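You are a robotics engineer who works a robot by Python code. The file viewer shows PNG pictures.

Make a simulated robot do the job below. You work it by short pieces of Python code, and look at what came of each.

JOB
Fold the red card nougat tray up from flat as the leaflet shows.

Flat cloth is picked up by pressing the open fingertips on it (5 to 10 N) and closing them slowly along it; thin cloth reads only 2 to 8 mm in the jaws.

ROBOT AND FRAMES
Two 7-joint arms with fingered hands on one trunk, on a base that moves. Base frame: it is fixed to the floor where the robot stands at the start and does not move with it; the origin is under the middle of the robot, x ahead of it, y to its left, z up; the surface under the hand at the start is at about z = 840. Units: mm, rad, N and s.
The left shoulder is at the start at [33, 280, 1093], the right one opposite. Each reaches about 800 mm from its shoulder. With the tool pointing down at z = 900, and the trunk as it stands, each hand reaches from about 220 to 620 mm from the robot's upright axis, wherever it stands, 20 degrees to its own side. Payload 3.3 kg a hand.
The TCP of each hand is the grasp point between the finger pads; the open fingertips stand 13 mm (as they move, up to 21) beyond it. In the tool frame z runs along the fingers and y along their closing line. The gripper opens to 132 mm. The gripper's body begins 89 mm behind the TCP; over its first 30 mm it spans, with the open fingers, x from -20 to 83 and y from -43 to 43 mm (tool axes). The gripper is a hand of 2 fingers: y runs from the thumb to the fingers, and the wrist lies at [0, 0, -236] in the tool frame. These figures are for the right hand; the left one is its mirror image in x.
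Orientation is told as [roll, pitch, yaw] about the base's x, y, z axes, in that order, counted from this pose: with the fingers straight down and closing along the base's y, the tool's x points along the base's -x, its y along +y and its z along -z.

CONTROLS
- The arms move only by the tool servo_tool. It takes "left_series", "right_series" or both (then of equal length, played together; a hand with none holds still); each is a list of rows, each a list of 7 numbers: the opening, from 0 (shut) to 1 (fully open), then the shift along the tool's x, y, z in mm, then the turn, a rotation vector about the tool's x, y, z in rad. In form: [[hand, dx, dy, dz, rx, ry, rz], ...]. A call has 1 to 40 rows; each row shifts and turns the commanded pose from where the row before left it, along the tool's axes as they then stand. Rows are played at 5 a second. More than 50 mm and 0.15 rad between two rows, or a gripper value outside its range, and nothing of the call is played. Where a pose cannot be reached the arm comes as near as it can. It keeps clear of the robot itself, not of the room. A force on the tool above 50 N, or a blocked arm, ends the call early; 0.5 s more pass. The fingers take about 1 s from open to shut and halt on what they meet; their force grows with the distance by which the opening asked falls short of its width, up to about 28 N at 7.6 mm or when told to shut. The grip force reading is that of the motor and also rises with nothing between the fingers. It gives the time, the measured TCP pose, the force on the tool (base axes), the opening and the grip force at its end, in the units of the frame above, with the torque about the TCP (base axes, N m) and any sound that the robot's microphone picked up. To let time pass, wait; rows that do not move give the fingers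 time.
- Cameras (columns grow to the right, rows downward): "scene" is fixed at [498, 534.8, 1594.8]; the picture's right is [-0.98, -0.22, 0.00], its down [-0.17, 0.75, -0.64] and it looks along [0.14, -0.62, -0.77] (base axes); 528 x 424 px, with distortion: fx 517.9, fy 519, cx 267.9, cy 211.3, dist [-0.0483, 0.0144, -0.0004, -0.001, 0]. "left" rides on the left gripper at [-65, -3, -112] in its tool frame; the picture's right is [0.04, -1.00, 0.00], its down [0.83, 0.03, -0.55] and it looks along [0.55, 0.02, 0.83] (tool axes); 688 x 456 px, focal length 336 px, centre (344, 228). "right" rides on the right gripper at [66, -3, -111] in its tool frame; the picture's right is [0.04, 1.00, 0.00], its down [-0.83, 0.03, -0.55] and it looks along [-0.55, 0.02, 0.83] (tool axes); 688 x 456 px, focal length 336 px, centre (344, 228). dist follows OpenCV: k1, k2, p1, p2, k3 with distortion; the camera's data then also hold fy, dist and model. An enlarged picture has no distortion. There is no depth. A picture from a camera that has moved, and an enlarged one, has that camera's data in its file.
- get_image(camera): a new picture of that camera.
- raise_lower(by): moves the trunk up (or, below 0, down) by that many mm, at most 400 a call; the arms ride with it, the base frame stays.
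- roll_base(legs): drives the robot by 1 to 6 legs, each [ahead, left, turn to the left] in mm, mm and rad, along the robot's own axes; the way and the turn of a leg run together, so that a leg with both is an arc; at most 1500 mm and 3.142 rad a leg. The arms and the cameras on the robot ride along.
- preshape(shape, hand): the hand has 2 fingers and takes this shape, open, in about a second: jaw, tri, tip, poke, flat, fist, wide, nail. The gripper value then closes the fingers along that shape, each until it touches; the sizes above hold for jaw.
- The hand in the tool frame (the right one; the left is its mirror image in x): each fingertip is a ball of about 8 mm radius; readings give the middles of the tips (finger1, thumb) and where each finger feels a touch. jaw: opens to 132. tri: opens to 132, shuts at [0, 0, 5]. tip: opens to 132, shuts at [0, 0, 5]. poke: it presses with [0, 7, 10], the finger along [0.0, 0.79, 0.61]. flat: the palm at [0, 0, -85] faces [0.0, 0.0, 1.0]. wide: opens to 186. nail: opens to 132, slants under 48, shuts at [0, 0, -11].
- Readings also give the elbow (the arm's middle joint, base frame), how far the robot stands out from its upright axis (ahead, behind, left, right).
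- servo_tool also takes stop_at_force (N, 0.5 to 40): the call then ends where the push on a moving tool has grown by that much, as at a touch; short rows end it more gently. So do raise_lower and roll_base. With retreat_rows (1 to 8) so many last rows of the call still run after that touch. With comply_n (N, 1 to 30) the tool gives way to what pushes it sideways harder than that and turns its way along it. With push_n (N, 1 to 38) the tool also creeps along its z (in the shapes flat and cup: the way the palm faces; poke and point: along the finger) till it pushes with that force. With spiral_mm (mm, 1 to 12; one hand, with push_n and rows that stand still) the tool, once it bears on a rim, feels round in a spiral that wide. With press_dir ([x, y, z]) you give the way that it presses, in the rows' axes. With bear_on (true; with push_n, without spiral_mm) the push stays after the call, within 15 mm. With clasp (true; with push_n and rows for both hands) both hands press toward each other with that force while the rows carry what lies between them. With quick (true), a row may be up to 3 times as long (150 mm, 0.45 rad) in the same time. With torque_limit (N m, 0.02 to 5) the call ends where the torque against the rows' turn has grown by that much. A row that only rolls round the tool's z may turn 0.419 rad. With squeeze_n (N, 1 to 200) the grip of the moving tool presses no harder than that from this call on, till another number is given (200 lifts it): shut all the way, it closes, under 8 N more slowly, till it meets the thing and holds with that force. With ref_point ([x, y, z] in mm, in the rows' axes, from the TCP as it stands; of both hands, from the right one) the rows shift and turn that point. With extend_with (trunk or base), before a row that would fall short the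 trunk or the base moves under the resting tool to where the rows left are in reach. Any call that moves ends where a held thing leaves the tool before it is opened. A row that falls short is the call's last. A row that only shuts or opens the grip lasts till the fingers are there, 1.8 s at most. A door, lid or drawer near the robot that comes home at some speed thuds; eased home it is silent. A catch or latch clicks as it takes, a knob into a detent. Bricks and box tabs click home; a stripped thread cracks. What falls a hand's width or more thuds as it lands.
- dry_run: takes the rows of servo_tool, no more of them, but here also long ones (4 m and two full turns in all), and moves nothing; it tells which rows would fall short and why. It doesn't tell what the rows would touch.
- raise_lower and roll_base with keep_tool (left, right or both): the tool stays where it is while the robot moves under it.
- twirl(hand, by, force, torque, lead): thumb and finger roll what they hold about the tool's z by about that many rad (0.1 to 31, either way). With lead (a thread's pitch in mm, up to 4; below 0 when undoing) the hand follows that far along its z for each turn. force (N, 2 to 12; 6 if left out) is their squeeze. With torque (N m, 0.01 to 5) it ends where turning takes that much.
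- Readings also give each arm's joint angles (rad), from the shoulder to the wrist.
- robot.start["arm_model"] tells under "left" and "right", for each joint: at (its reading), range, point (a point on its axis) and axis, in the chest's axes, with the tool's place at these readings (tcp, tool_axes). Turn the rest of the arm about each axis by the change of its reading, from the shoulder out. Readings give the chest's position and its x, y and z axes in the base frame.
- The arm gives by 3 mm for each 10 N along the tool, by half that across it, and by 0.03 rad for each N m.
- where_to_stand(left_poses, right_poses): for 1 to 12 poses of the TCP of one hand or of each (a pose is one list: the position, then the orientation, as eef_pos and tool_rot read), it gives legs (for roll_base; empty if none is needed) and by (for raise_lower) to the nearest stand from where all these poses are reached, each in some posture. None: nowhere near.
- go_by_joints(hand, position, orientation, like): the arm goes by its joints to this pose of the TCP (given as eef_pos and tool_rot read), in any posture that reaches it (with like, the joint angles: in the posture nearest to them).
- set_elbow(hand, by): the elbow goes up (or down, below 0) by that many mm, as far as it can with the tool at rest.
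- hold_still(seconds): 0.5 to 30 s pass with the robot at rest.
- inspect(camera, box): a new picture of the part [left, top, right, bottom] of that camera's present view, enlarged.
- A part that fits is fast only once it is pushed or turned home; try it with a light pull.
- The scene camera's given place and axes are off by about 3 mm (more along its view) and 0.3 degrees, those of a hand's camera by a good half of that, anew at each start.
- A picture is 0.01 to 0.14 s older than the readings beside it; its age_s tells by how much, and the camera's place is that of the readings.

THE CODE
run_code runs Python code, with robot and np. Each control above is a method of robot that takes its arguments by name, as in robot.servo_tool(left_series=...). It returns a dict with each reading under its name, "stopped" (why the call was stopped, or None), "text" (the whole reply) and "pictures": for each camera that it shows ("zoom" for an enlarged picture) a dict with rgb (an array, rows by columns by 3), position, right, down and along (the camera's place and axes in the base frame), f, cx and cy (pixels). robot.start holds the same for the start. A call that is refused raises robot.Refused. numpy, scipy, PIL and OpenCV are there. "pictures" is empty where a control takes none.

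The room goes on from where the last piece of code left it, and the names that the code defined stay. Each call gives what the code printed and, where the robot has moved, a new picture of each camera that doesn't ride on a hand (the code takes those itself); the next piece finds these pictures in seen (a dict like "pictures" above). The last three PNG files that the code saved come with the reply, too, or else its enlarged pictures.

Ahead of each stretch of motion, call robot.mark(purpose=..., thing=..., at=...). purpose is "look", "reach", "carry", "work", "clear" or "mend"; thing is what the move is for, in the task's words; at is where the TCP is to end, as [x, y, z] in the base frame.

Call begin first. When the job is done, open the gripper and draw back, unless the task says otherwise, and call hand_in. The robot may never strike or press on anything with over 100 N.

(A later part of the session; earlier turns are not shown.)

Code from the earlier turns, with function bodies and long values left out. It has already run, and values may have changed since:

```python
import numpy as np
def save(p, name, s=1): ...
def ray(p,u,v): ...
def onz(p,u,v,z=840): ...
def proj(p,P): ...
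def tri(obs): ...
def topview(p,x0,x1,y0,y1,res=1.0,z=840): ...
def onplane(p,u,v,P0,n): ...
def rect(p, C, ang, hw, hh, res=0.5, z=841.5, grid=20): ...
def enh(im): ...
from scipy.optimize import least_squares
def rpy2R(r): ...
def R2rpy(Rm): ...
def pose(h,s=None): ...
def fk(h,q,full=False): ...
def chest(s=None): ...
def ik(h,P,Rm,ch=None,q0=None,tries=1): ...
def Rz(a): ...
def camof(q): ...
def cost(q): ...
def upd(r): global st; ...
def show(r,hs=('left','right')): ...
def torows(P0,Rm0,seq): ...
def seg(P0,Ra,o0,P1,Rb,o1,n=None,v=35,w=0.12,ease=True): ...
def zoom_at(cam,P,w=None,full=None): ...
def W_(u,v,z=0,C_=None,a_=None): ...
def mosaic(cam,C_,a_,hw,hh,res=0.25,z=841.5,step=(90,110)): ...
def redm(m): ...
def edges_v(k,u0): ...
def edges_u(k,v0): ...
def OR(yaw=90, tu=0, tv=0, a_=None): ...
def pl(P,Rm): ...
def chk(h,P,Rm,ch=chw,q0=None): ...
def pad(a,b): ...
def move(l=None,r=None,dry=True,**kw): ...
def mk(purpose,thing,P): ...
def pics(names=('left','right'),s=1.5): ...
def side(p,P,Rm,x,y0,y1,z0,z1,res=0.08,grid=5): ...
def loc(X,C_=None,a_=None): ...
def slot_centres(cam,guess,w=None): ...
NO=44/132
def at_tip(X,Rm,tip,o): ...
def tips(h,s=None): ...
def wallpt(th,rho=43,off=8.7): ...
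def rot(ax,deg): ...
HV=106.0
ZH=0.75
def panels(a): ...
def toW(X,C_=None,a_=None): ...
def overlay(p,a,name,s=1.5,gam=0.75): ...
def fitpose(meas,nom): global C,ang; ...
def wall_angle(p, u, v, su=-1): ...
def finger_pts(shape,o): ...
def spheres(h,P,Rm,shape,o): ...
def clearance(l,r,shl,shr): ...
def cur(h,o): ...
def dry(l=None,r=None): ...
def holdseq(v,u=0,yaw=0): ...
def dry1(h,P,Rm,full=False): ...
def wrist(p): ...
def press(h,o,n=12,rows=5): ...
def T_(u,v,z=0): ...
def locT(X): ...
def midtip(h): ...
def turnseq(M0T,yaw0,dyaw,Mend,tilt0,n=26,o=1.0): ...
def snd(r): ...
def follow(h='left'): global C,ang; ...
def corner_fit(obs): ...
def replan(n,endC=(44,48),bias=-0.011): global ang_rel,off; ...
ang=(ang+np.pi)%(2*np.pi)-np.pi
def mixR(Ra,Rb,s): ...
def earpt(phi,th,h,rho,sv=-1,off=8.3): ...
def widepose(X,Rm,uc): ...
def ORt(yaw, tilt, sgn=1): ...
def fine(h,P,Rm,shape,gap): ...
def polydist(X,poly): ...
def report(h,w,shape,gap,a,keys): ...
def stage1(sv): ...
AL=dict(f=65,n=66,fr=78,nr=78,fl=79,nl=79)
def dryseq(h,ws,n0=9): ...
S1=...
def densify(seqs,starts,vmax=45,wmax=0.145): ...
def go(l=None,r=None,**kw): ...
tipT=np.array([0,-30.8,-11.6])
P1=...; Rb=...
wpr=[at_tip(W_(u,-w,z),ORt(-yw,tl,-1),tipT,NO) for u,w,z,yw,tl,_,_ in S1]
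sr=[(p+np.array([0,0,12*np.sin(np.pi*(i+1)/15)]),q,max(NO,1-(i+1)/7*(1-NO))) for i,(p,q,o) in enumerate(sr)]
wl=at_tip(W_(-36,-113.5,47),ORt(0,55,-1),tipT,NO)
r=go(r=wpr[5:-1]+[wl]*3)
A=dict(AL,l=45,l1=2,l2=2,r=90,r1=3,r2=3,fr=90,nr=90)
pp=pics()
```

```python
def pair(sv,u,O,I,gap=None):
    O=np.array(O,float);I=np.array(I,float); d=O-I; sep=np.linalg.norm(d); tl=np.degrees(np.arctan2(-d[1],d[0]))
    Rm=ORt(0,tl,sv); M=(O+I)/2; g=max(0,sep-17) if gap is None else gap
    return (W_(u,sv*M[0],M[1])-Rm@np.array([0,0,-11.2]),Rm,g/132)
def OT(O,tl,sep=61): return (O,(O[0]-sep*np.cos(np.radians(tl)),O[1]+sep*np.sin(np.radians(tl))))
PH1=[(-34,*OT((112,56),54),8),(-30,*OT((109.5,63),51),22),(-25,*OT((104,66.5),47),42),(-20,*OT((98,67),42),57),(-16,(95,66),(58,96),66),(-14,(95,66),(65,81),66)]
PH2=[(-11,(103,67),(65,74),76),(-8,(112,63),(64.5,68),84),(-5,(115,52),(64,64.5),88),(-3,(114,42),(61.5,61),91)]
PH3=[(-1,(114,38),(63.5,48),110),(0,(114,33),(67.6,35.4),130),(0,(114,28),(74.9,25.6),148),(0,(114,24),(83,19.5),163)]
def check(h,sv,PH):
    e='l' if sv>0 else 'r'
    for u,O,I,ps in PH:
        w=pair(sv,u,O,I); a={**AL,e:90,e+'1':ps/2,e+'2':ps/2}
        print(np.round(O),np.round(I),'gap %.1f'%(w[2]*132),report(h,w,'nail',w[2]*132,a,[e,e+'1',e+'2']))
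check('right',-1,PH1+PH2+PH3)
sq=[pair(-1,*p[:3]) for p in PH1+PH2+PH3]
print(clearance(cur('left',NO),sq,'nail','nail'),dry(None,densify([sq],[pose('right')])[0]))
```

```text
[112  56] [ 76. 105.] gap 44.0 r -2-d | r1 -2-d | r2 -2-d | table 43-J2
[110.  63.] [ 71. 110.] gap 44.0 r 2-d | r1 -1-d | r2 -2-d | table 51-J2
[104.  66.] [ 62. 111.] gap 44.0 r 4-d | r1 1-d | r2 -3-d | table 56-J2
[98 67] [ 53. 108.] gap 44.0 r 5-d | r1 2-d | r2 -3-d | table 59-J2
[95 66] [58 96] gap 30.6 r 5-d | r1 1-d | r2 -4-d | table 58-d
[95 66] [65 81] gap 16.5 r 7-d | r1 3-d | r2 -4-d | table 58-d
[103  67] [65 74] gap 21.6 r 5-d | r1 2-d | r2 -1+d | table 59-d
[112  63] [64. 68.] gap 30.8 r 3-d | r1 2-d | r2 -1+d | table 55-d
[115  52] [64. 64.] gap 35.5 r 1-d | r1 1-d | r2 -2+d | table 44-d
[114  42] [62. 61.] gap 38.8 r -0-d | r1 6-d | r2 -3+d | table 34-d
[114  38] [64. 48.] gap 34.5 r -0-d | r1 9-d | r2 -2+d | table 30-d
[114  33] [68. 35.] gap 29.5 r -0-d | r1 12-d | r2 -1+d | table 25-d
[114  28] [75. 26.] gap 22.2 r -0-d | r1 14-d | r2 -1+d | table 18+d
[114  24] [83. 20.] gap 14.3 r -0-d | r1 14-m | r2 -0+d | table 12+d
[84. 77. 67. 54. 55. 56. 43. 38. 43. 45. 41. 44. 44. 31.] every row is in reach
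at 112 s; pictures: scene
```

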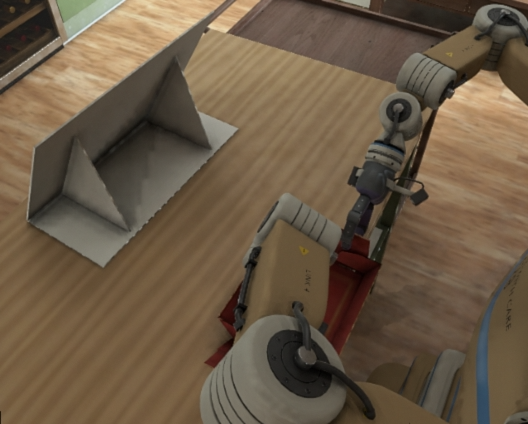

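```python
PH1=[(-34,*OT((112.5,56),54),8),(-30,*OT((110.5,64),51),22),(-25,*OT((105,68.5),47),45),(-20,*OT((98,69.5),42),62),(-16,(94.5,69),(58,98),68),(-14,(94.5,69),(65,81),68)]
sq=[pair(-1,*p[:3]) for p in PH1[:4]]
mk('work','right inner wall',sq[-1][0])
r=go(r=sq+[sq[-1]]); print(r['right_fingertips'],tips('right'),r.get('right_touch'))
A=dict(AL,l=45,l1=2,l2=2,r=90,r1=31,r2=31,fr=95,nr=95)
pp=pics(); overlay(pp['left'],A,'l.png'); overlay(pp['right'],A,'r.png')
```

```text
t 113.5 stopped: None
left [554.3 149.6 840.3] [-0.    0.14  1.29] F [0.7 0.6 9.4] open 42.8 g 0.1
right [496.6  52.7 921.9] [ 0.73 -0.01 -0.27] F [-0.4 -1.7  0.9] open 43.1 g 0.0
[[-0.4, 29.8, -11.3], [0.3, -31.8, -10.9]] [array([-19.01, -53.14, 109.45]), array([-19.47, -98.61,  67.89])] [None, [0.6, -24.5, -3.3]]
at 113 s; pictures: scene, l.png, r.png
```

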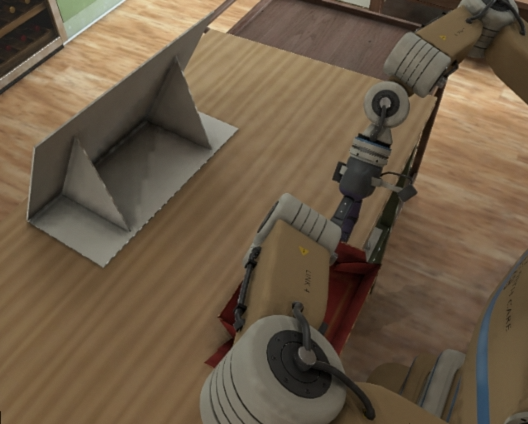

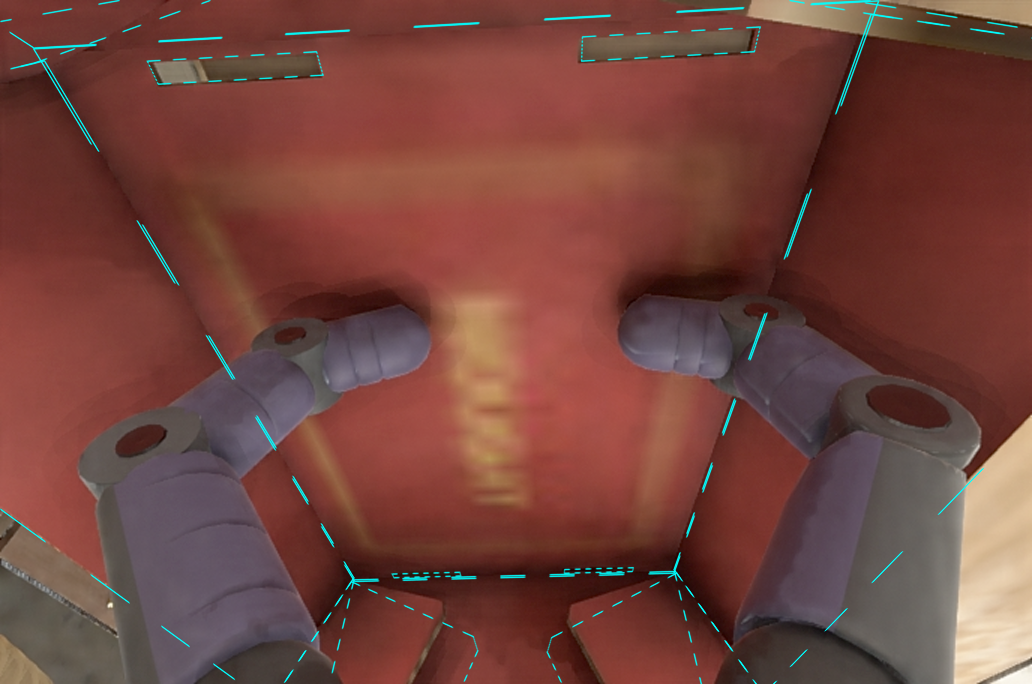

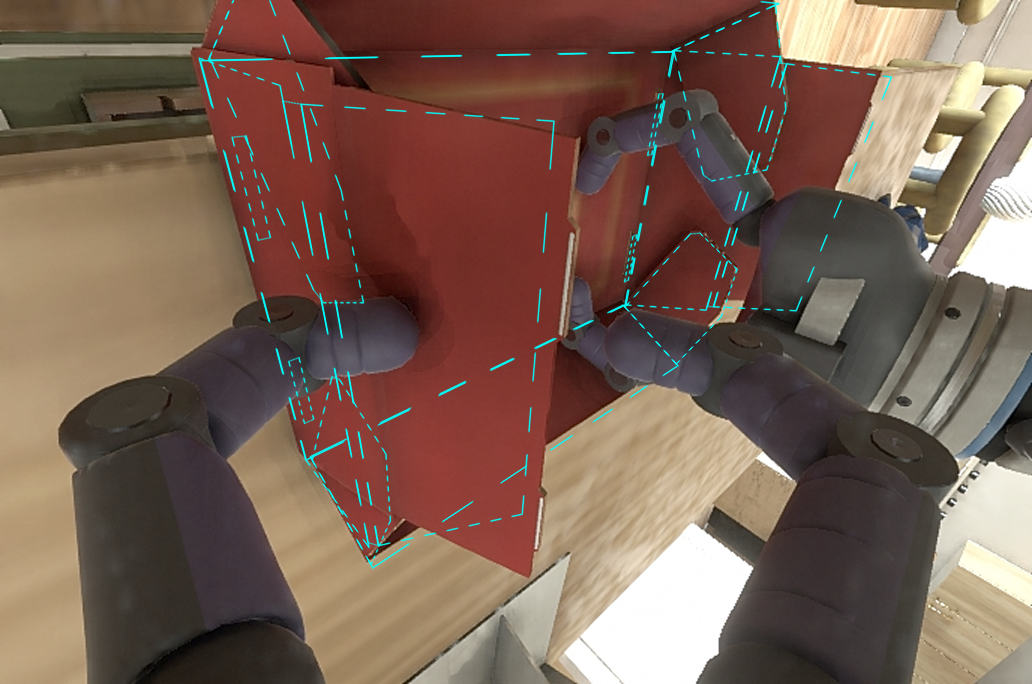

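```python
def fit_angles(obs,keys,a0):
    def f(x):
        a=dict(a0); 
        for k,v in zip(keys,x):
            if k.endswith('*'): a[k[0]+'1']=a[k[0]+'2']=v/2
            else: a[k]=v
        pn=panels(a); out=[]
        for p,u,v,nm,i in obs: out+=list(proj(p,toW(pn[nm][i]))[0]*1.5-[u,v])
        return np.array(out)
    x0=[a0.get(k,0) if not k.endswith('*') else 2*a0[k[0]+'1'] for k in keys]
    s=least_squares(f,x0); print(dict(zip(keys,np.round(s.x,1))),np.round(s.fun)); 
    a=dict(a0)
    for k,v in zip(keys,s.x):
        if k.endswith('*'): a[k[0]+'1']=a[k[0]+'2']=v/2
        else: a[k]=v
    return a
Rp,Lp=pp['right'],pp['left']
A=fit_angles([(Rp,332,68,'r',3),(Rp,579,140,'r2',3),(Rp,529,577,'r2',2),(Rp,373,558,'f',1),(Lp,444,602,'nr',5),(Lp,568,604,'fr',5)],['r','r*','f','nr','fr'],A)
overlay(Rp,A,'r.png'); overlay(Lp,A,'l.png')
z=zoom_at('scene',W_(0,-80,50),w=130); overlay(z,A,'z1.png',2)
```

```text
{'r': np.float64(101.4), 'r*': np.float64(13.5), 'f': np.float64(65.8), 'nr': np.float64(120.4), 'fr': np.float64(117.8)} [-3. 14.  7.  9.  6.  3. -1.  9.  1. -1. -2. -1.]
at 113 s; pictures: r.png, l.png, z1.png
```

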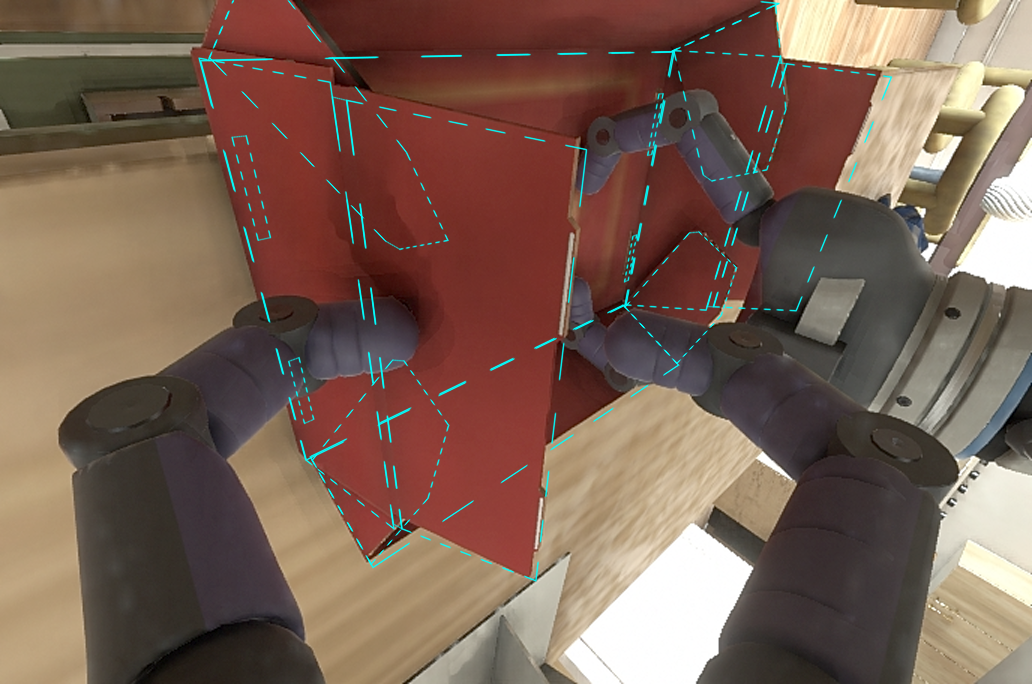

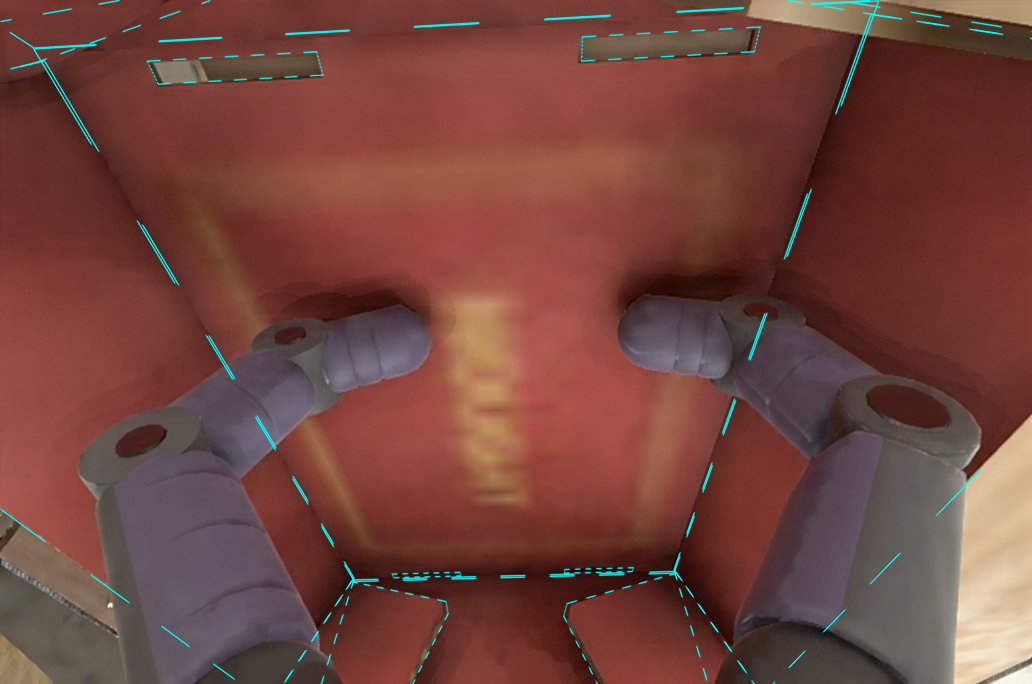

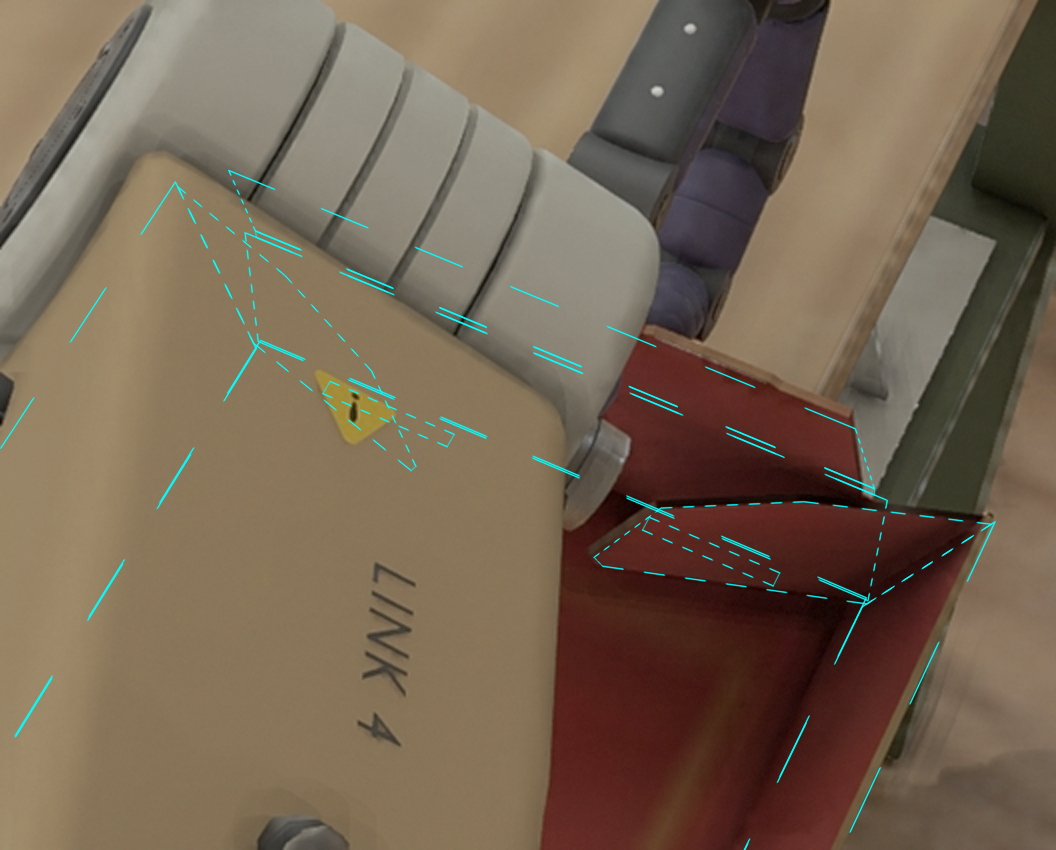

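```python
sq=[pair(-1,u,*OT(O,tl)) for u,O,tl in[(-19,(99,75),44),(-18,(96.5,80),46),(-17,(91,80),48),(-16,(86,76),48)]]
print(clearance(cur('left',NO),sq,'nail','nail'))
mk('work','right inner wall',sq[-1][0])
r=go(r=sq+[sq[-1]]*2); print(r['right_fingertips'],tips('right'),r.get('right_touch'),r.get('right_mean force'))
A.update(r=95,r1=24,r2=24,fr=115,nr=115)
pp=pics(); overlay(pp['left'],A,'l.png'); overlay(pp['right'],A,'r.png')
```

```text
[58. 58. 54. 49.]
t 114.8 stopped: None
left [554.2 149.5 840.3] [-0.    0.14  1.29] F [0.1 1.3 8.8] open 42.8 g 0.1
right [502.3  62.7 932.5] [ 0.83 -0.   -0.27] F [-0.6 -0.6  1.6] open 43.0 g 0.1
[[-0.4, 29.8, -11.3], [0.3, -31.8, -10.9]] [array([-16.12, -44.88, 121.36]), array([-16.74, -85.97,  75.47])] [None, [1.0, -24.7, -2.5]] [-0.41, -0.46, 0.63]
at 115 s; pictures: scene, l.png, r.png
```

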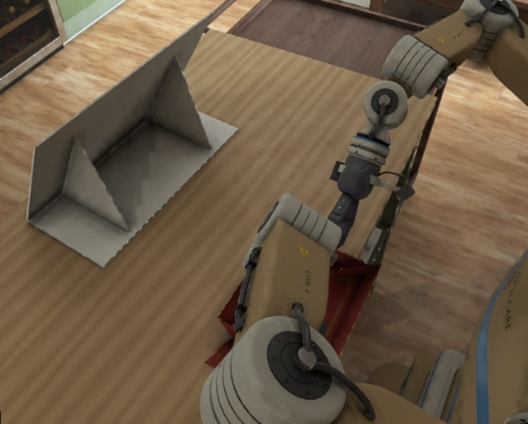

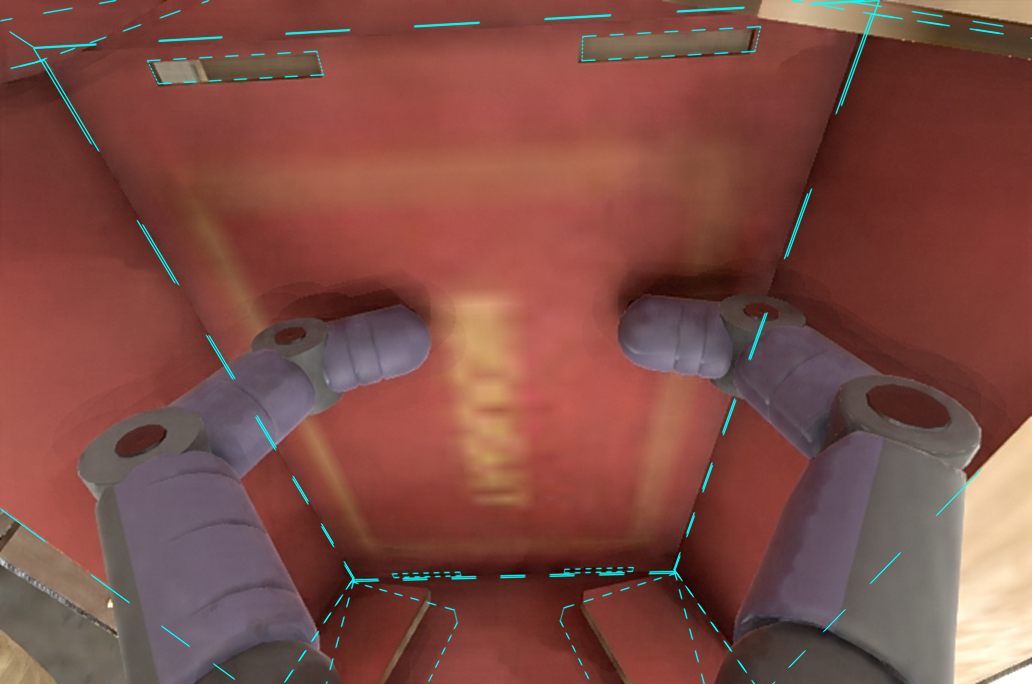

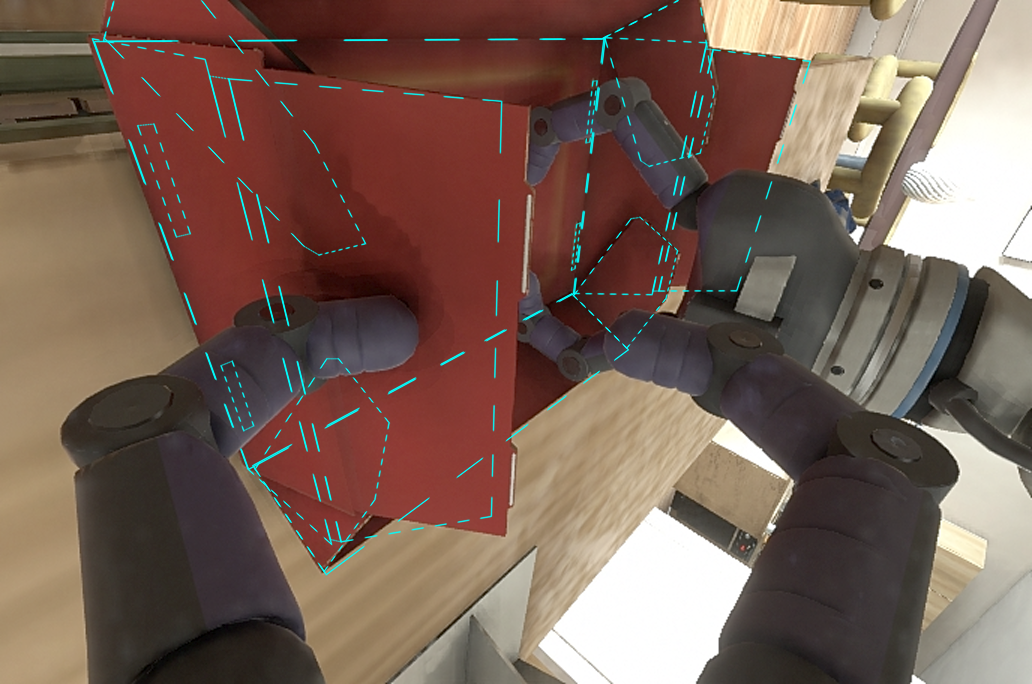

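```python
Rp,Lp=pp['right'],pp['left']
A=fit_angles([(Rp,262,50,'r',3),(Rp,531,107,'r2',3),(Rp,505,537,'r2',2),(Rp,326,571,'f',1),(Lp,430,590,'nr',5),(Lp,583,594,'fr',5)],['r','r*','f','nr','fr'],A)
z=zoom_at('right',W_(-65,-90,52),w=260); overlay(z,A,'z1.png',1.5)
z=zoom_at('scene',W_(-40,-80,50),w=90); save(z,'z2.png',2)
r=upd(robot.hold_still(seconds=1.0)); print(r['right_mean force'] if 'right_mean force' in r else r['text'])
```

```text
{'r': np.float64(107.9), 'r*': np.float64(14.3), 'f': np.float64(63.2), 'nr': np.float64(127.9), 'fr': np.float64(126.3)} [-0.  6.  1.  2.  3.  0. -1.  4.  2. -2. -1. -1.]
[-0.09, -0.55, 0.88]
at 116 s; pictures: scene, z1.png, z2.png
```

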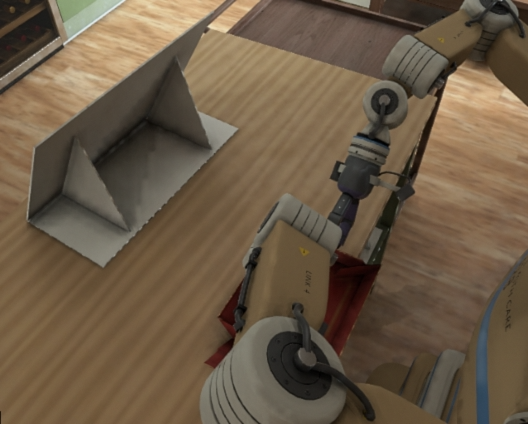

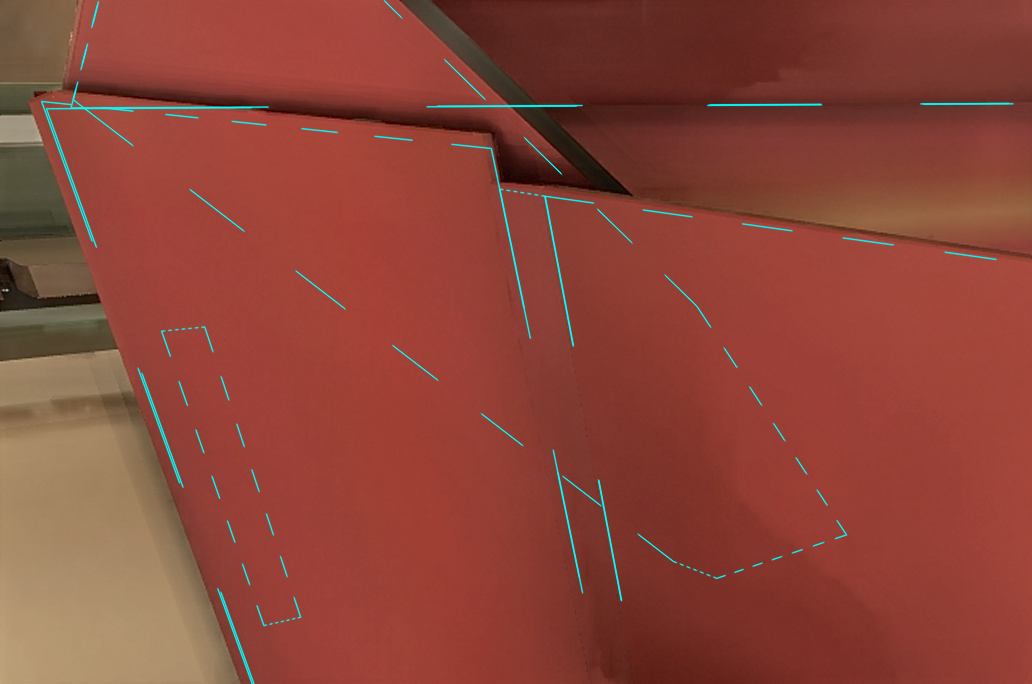

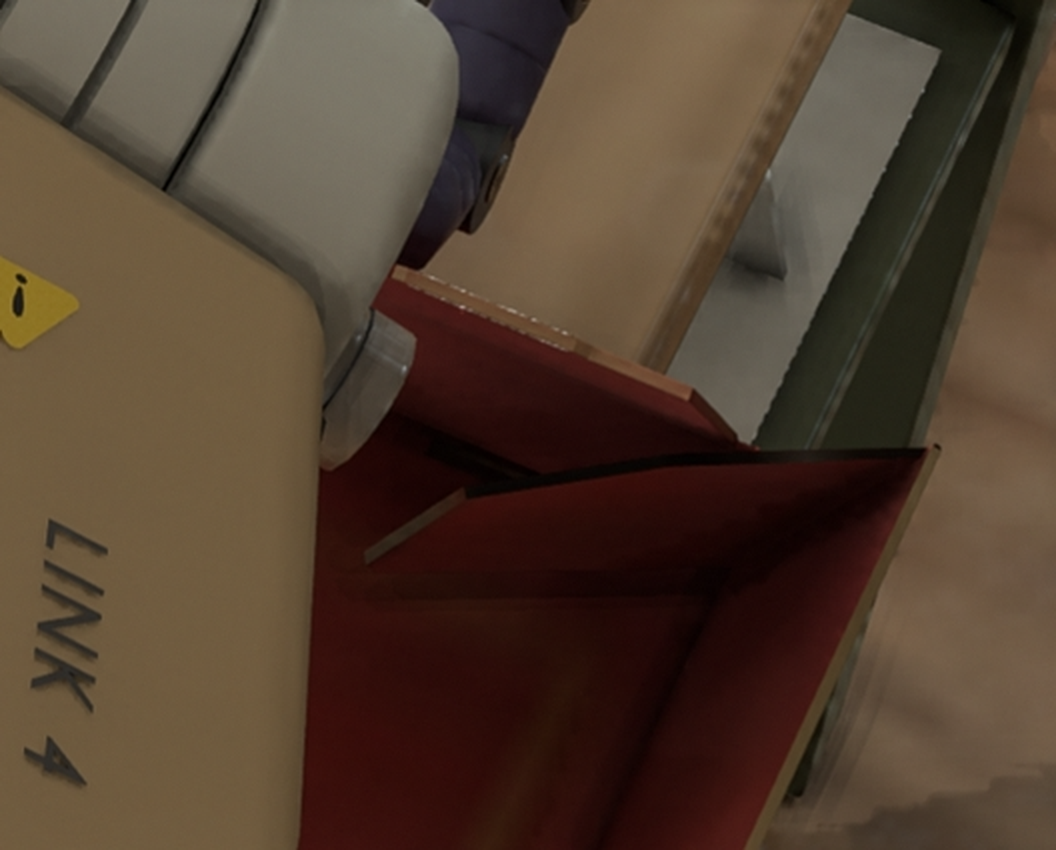

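```python
def flap(th,ps):
    t=np.radians(th); h1=np.array([HV+52.7*np.cos(t),ZH+52.7*np.sin(t)]); t+=np.radians(ps/2); h2=h1+4*np.array([np.cos(t),np.sin(t)]); t+=np.radians(ps/2)
    d=np.array([np.cos(t),np.sin(t)]); return h2,d,np.array([d[1],-d[0]])
def onface(th,ps,r2,off=8.8):
    h2,d,n_=flap(th,ps); return h2+r2*d+off*n_
def tipof(th,ps): return onface(th,ps,50.8,0)
for th_,ps in((108,14),(100,15),(93,17),(90,30),(90,45),(90,60),(90,70),(90,80)): print(th_,ps,tipof(th_,ps),onface(th_,ps,44))
D1=[(-15,*OT(onface(104,14,25),43,61)),(-14,*OT(onface(100,14,31),36,56)),(-13,*OT(onface(96,15,36),28,50)),(-12,*OT(onface(94,16,40),20,44)),(-11,*OT(onface(93,17,43),12,38)),(-10,*OT(onface(93,17,44),5,32))]
sq=[pair(-1,*p) for p in D1]
def groove(sv,u,M,tl,o=0.0):
    Rm=ORt(0,tl,sv); return (W_(u,sv*M[0],M[1])-Rm@np.array([0,0,-11.2]),Rm,o)
sq2=[groove(-1,-8,tipof(90,ps)+[dx,dz],3) for ps,dx,dz in((30,0,3.5),(45,1,3.5),(60,2,4),(70,3,5),(80,4,7))]
print(clearance(cur('left',NO),sq+sq2,'nail','nail'),dry(None,sq+sq2))
cp,cR=chest()
for h,w in(('left',pose('left')),('right',sq2[-1])):
    q,e=ik(h,w[0],w[1]); p,r_,pts=fk(h,q,True); print(h,[np.round(loc(cp+cR@x)) for x in pts[3:6]])
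mk('work','right inner wall',sq[-1][0])
r=go(r=sq+[sq[-1]]); print(r['right_fingertips'],tips('right'),r.get('right_touch'))
A.update(r=93,r1=8.5,r2=8.5,fr=100,nr=100)
pp=pics(); overlay(pp['left'],A,'l.png'); overlay(pp['right'],A,'r.png')
```

```text
108 14 [61.1  97.58] [72.17 96.47]
100 15 [ 74.18 102.5 ] [ 85.03 100.06]
93 17 [ 85.07 105.03] [ 95.66 101.65]
90 30 [ 79.56 101.31] [90.59 99.82]
90 45 [68.55 93.07] [79.58 94.48]
90 60 [60.01 82.31] [70.29 86.54]
90 70 [55.97 74.1 ] [65.37 80.04]
90 80 [53.4  65.34] [61.63 72.82]
[46. 45. 46. 46. 44. 41. 46. 36. 27. 24. 21.] every row is in reach
left [array([-86., 264., 350.]), array([-19.,  83., 298.]), array([ 10.,  74., 234.])]
right [array([-117., -260.,  384.]), array([-53., -74., 352.]), array([ -8., -69., 297.])]
t 117.7 stopped: None
left [553.9 149.8 840.3] [-0.    0.14  1.29] F [-0.7 -1.1 10.8] open 42.8 g 0.1
right [501.5  39.4 932.6] [ 0.09  0.   -0.27] F [-0.4 -1.1 -0.3] open 14.3 g 0.0
[[0.0, 14.7, -11.0], [-0.4, -16.9, -9.3]] [array([-10.95, -65.54, 104.08]), array([-10.51, -96.86,  99.54])] [None, [0.1, -11.6, -4.0]]
at 118 s; pictures: scene, l.png, r.png
```

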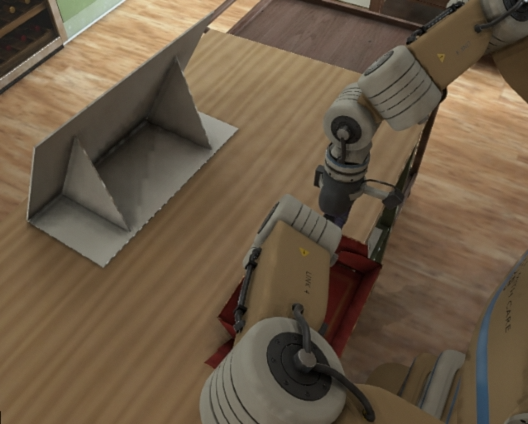

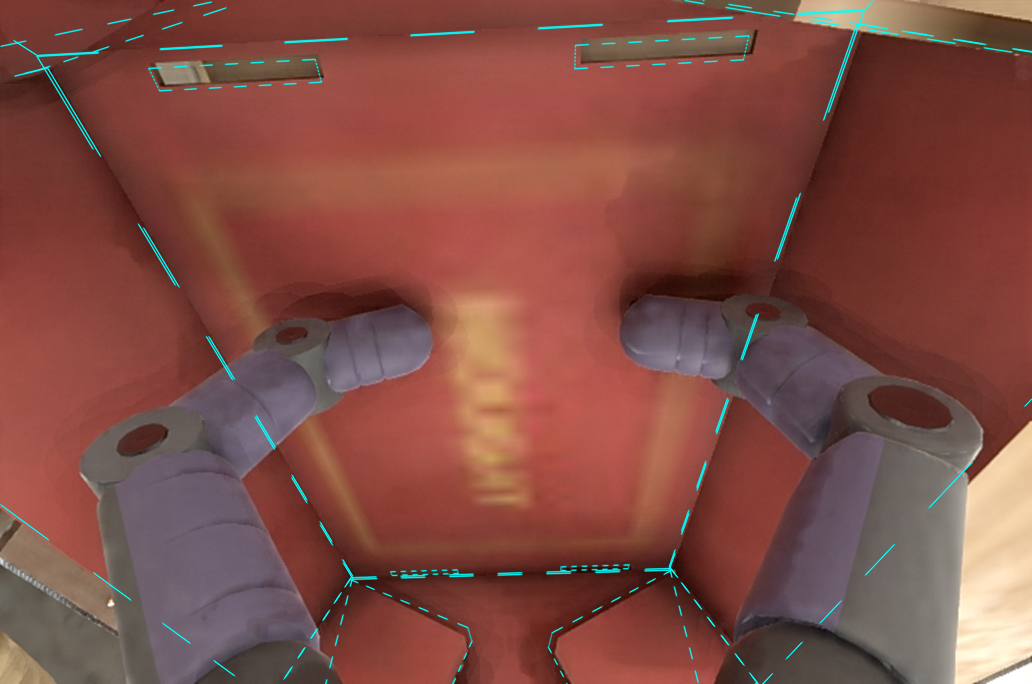

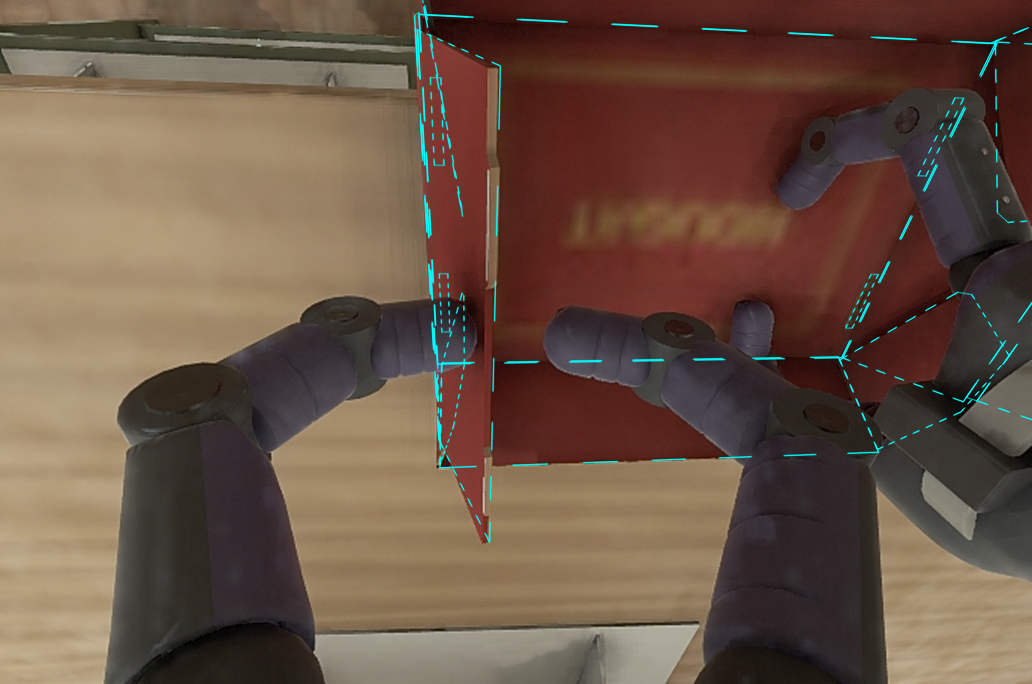

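```python
Rp,Lp=pp['right'],pp['left']
for uv,u0 in(((494,66),-66.2),((487,543),66.2)):
    print(loc(onplane(Rp,uv[0]/1.5,uv[1]/1.5,W_(u0,0),Rz(ang)[:,0])))
z=zoom_at('right',W_(-10,-85,103),w=170); overlay(z,A,'z1.png',1.5)
P,Rm=pose('right'); print(loc(P+Rm@np.array([0,0,-11.2])))
z=zoom_at('scene',W_(-20,-85,90),w=100); overlay(z,A,'z2.png',2)
```

```text
[-66.2  -86.13 106.87]
[ 66.2  -85.67 105.49]
[-10.93 -80.2  102.95]
at 118 s; pictures: z1.png, z2.png
```

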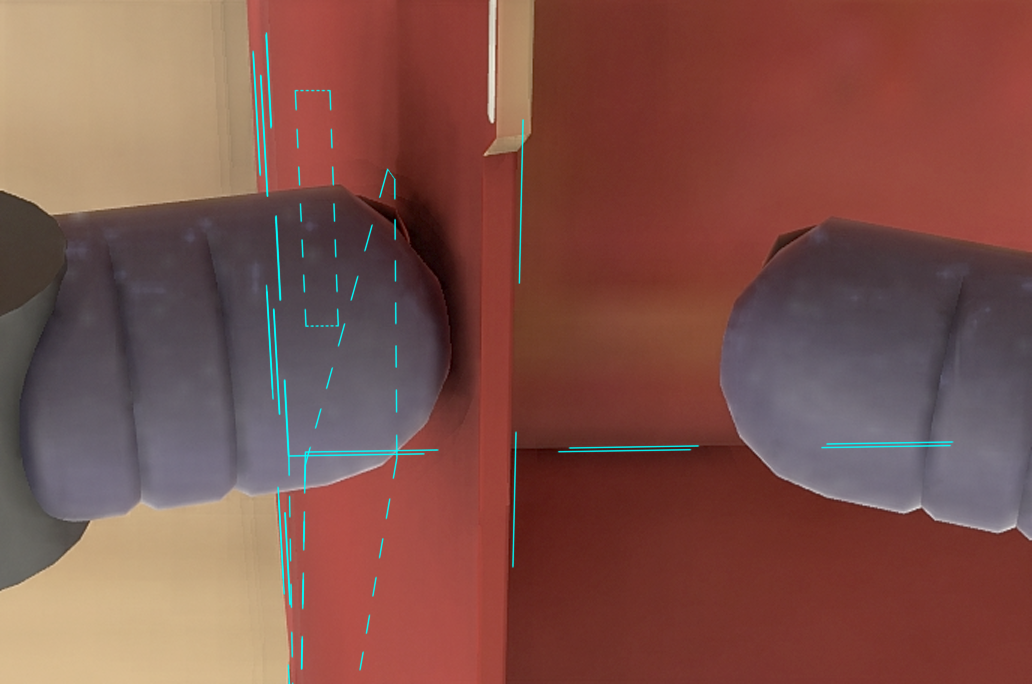

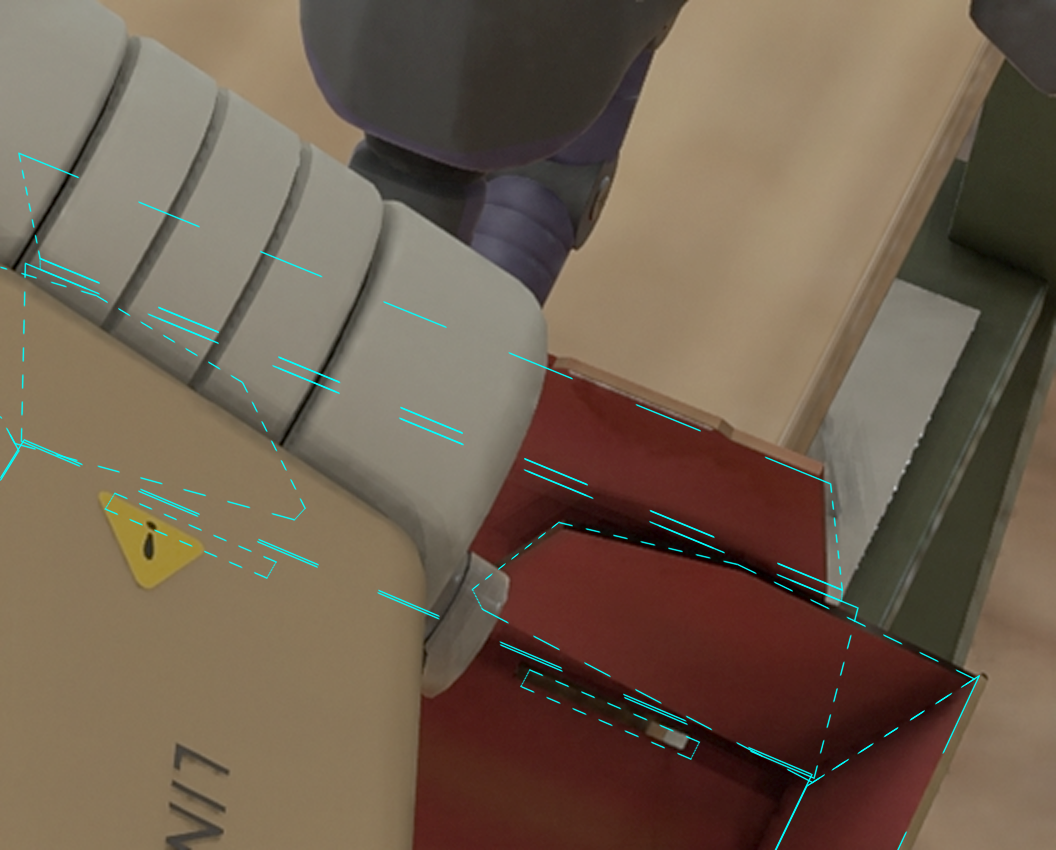

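```python
sq=[groove(-1,-10,(83.5,106.5),4,7/132),groove(-1,-10,(86,108.7),3,0),groove(-1,-10,(86,108.7),3,0)]
sq+=[groove(-1,-10,M,3,0) for M in((84,106.8),(80,104.3),(75,100.5),(70,96))]
mk('work','right inner wall',sq[-1][0])
r=go(r=sq+[sq[-1]]*2,squeeze_n=12); print(r['right_fingertips'],tips('right'),r.get('right_touch'),r.get('right_mean force'))
A.update(r=90,r1=22.5,r2=22.5,fr=100,nr=100)
pp=pics(); overlay(pp['left'],A,'l.png'); overlay(pp['right'],A,'r.png')
```

```text
t 119.7 stopped: None
left [554.1 149.8 840.5] [-0.    0.14  1.29] F [-0.2 -0.3  9.3] open 42.8 g 0.1
right [506.4  48.8 925.8] [ 0.05 -0.01 -0.28] F [0.  0.7 3.6] open 0.3 g 4.9
[[-0.7, 5.1, -13.0], [-0.1, -7.8, -12.0]] [array([ -8.1 , -64.37,  98.24]), array([ -8.8, -77.2,  96.6])] None [-0.13, 0.96, 2.62]
at 120 s; pictures: scene, l.png, r.png
```

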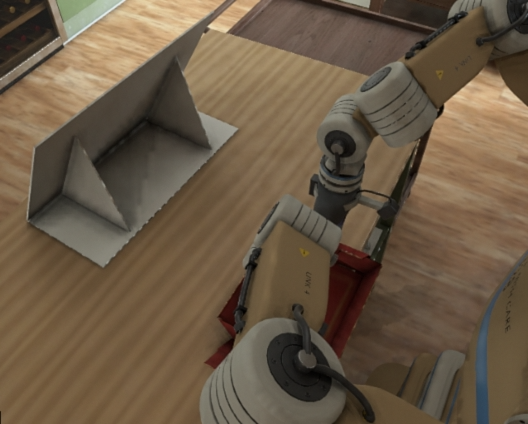

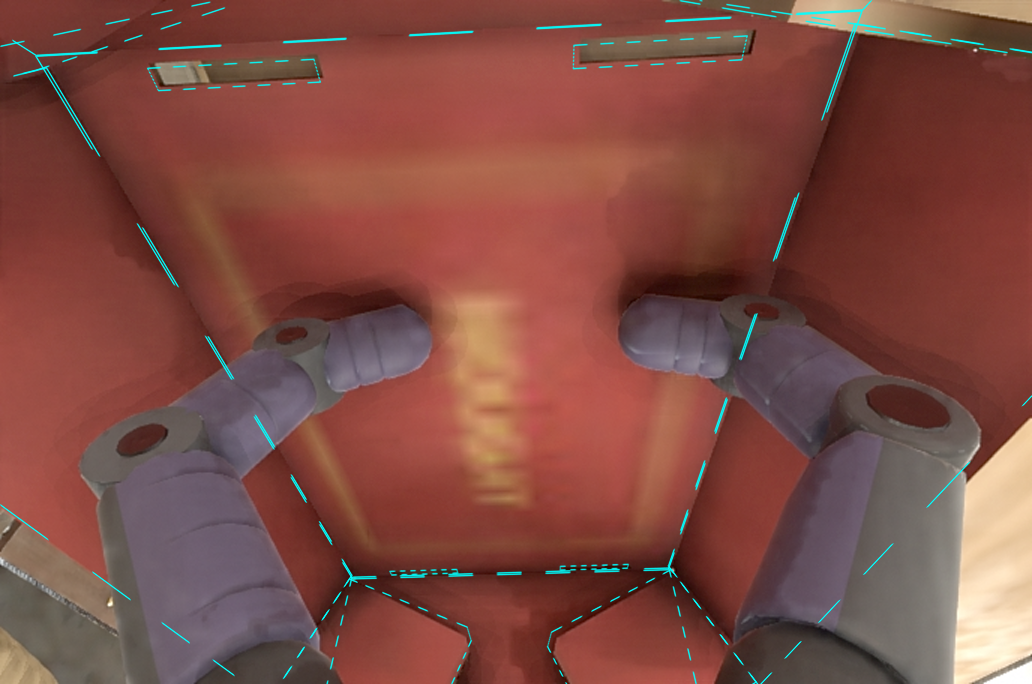

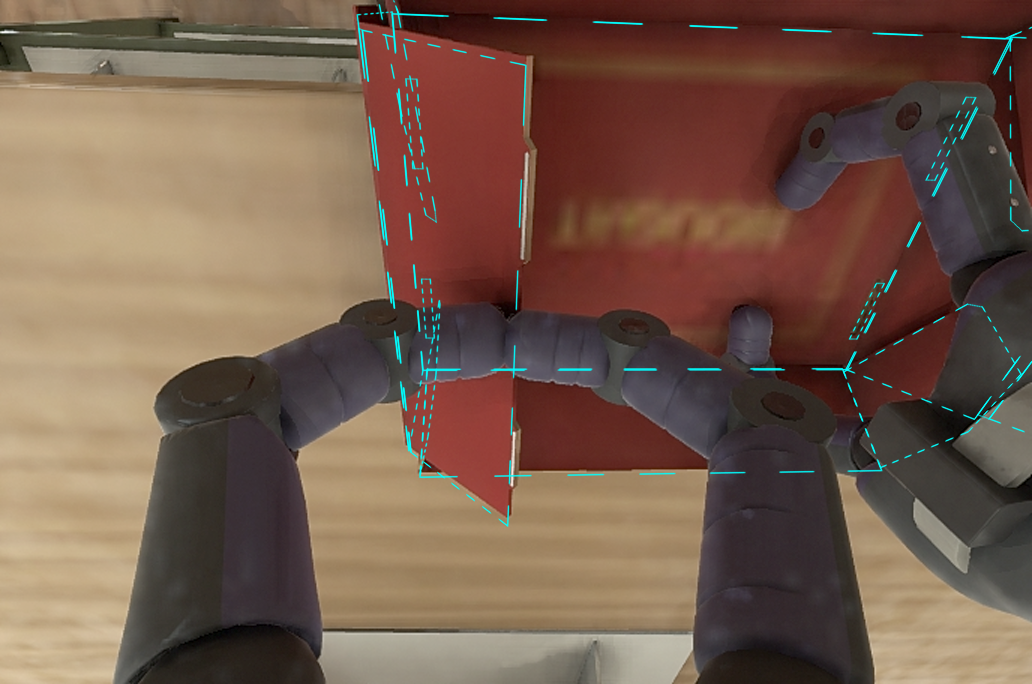

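```python
sq=[groove(-1,-9,M,tl,0) for M,tl in(((66,91),4),((62.5,86),5),((59.5,80),7),((57.5,74),9))]
print(clearance(cur('left',NO),sq,'nail','nail'))
mk('work','right inner wall',sq[-1][0])
r=go(r=sq+[sq[-1]]*2); print(r['right_fingertips'],tips('right'),r.get('right_touch'),r.get('right_mean force'))
A.update(r=90,r1=38,r2=38,fr=105,nr=105,f=76,n=76)
pp=pics(); overlay(pp['left'],A,'l.png'); overlay(pp['right'],A,'r.png')
```

```text
[33. 30. 29. 27.]
t 122.1 stopped: None
left [554.2 149.7 840.3] [-0.    0.14  1.29] F [-1.7 -0.6 10.4] open 43.0 g 0.1
right [508.5  59.5 902.2] [ 0.15  0.   -0.27] F [-0.9 -0.1  2.1] open 0.2 g 12.4
[[-0.4, 4.2, -12.0], [0.1, -6.4, -11.7]] [array([ -9.2 , -55.62,  73.9 ]), array([ -9.63, -66.05,  72.  ])] None [-0.05, 0.14, 1.42]
at 122 s; pictures: scene, l.png, r.png
```

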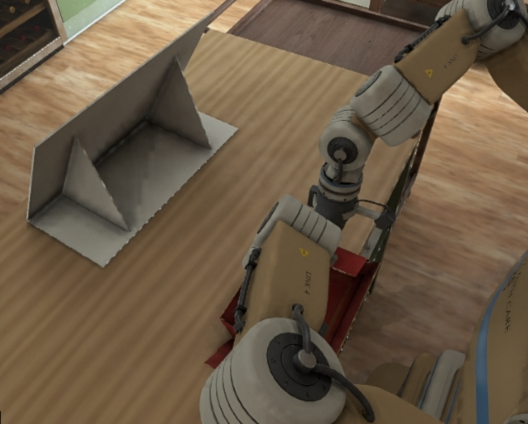

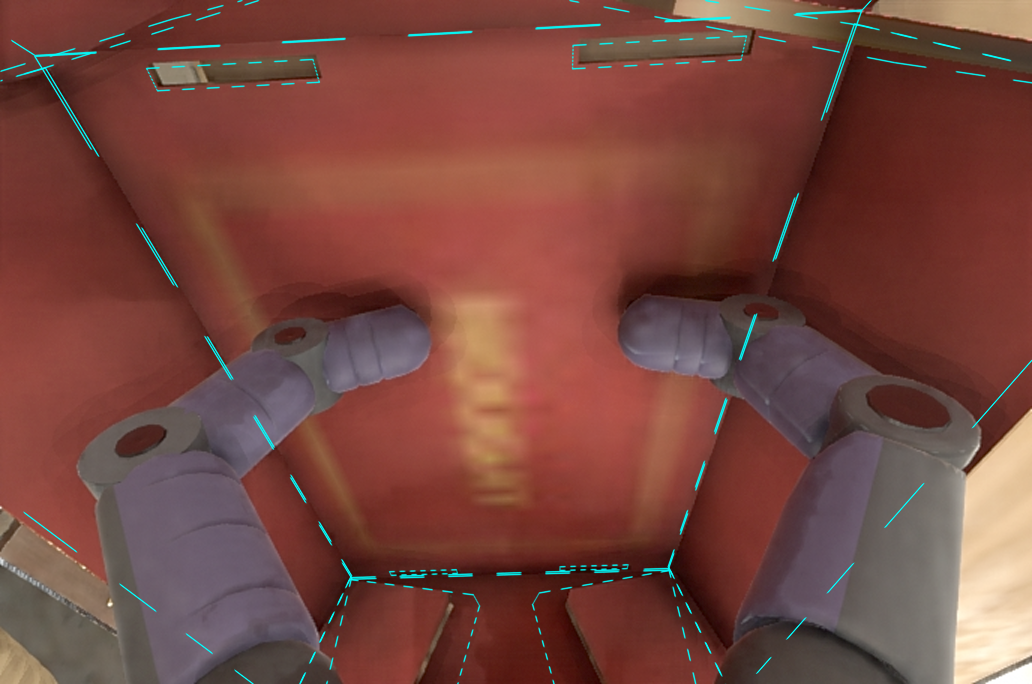

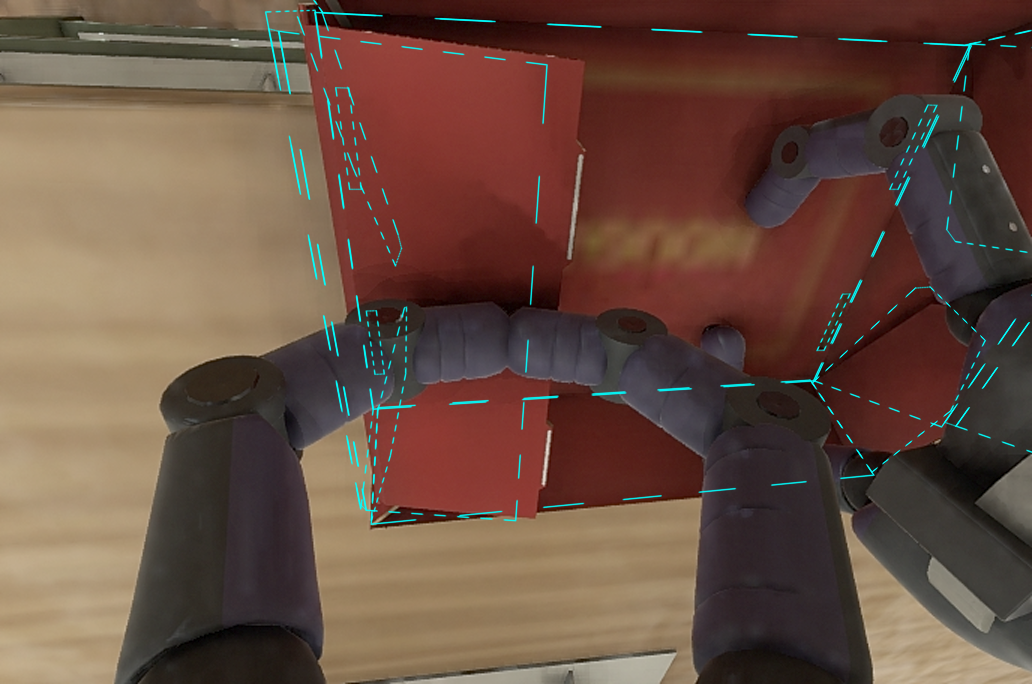

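```python
Rp,Lp=pp['right'],pp['left']
A=fit_angles([(Rp,298,4,'r',3),(Rp,585,61,'r2',3),(Rp,536,518,'r2',2),(Rp,371,527,'f',1),(Lp,450,603,'nr',5),(Lp,567,605,'fr',5),(Lp,25,510,'n',1)][:6],['r','r*','f','nr','fr'],A)
print(wall_angle(Lp,0,561/1.5,su=-1),wall_angle(Lp,0,510/1.5,su=-1), tipof(A['r'],2*A['r1']),flap(A['r'],2*A['r1']))
z=zoom_at('scene',W_(-40,-85,55),w=90); overlay(z,A,'z2.png',2)
z=zoom_at('right',W_(-66,-95,52),w=170); save(z,'z1.png',1.5)
```

```text
{'r': np.float64(97.2), 'r*': np.float64(68.6), 'f': np.float64(63.2), 'nr': np.float64(110.3), 'fr': np.float64(118.6)} [  4.   9.  -4.   4.  -1.  -1.   4.   6.  17. -16.  -1.  -1.]
[(66.4, 28), (66.4, 28)] [(63.3, 35), (63.3, 35)] [47.53 68.53] (array([96.77, 56.03]), array([-0.97,  0.25]), array([0.25, 0.97]))
at 122 s; pictures: z2.png, z1.png
```

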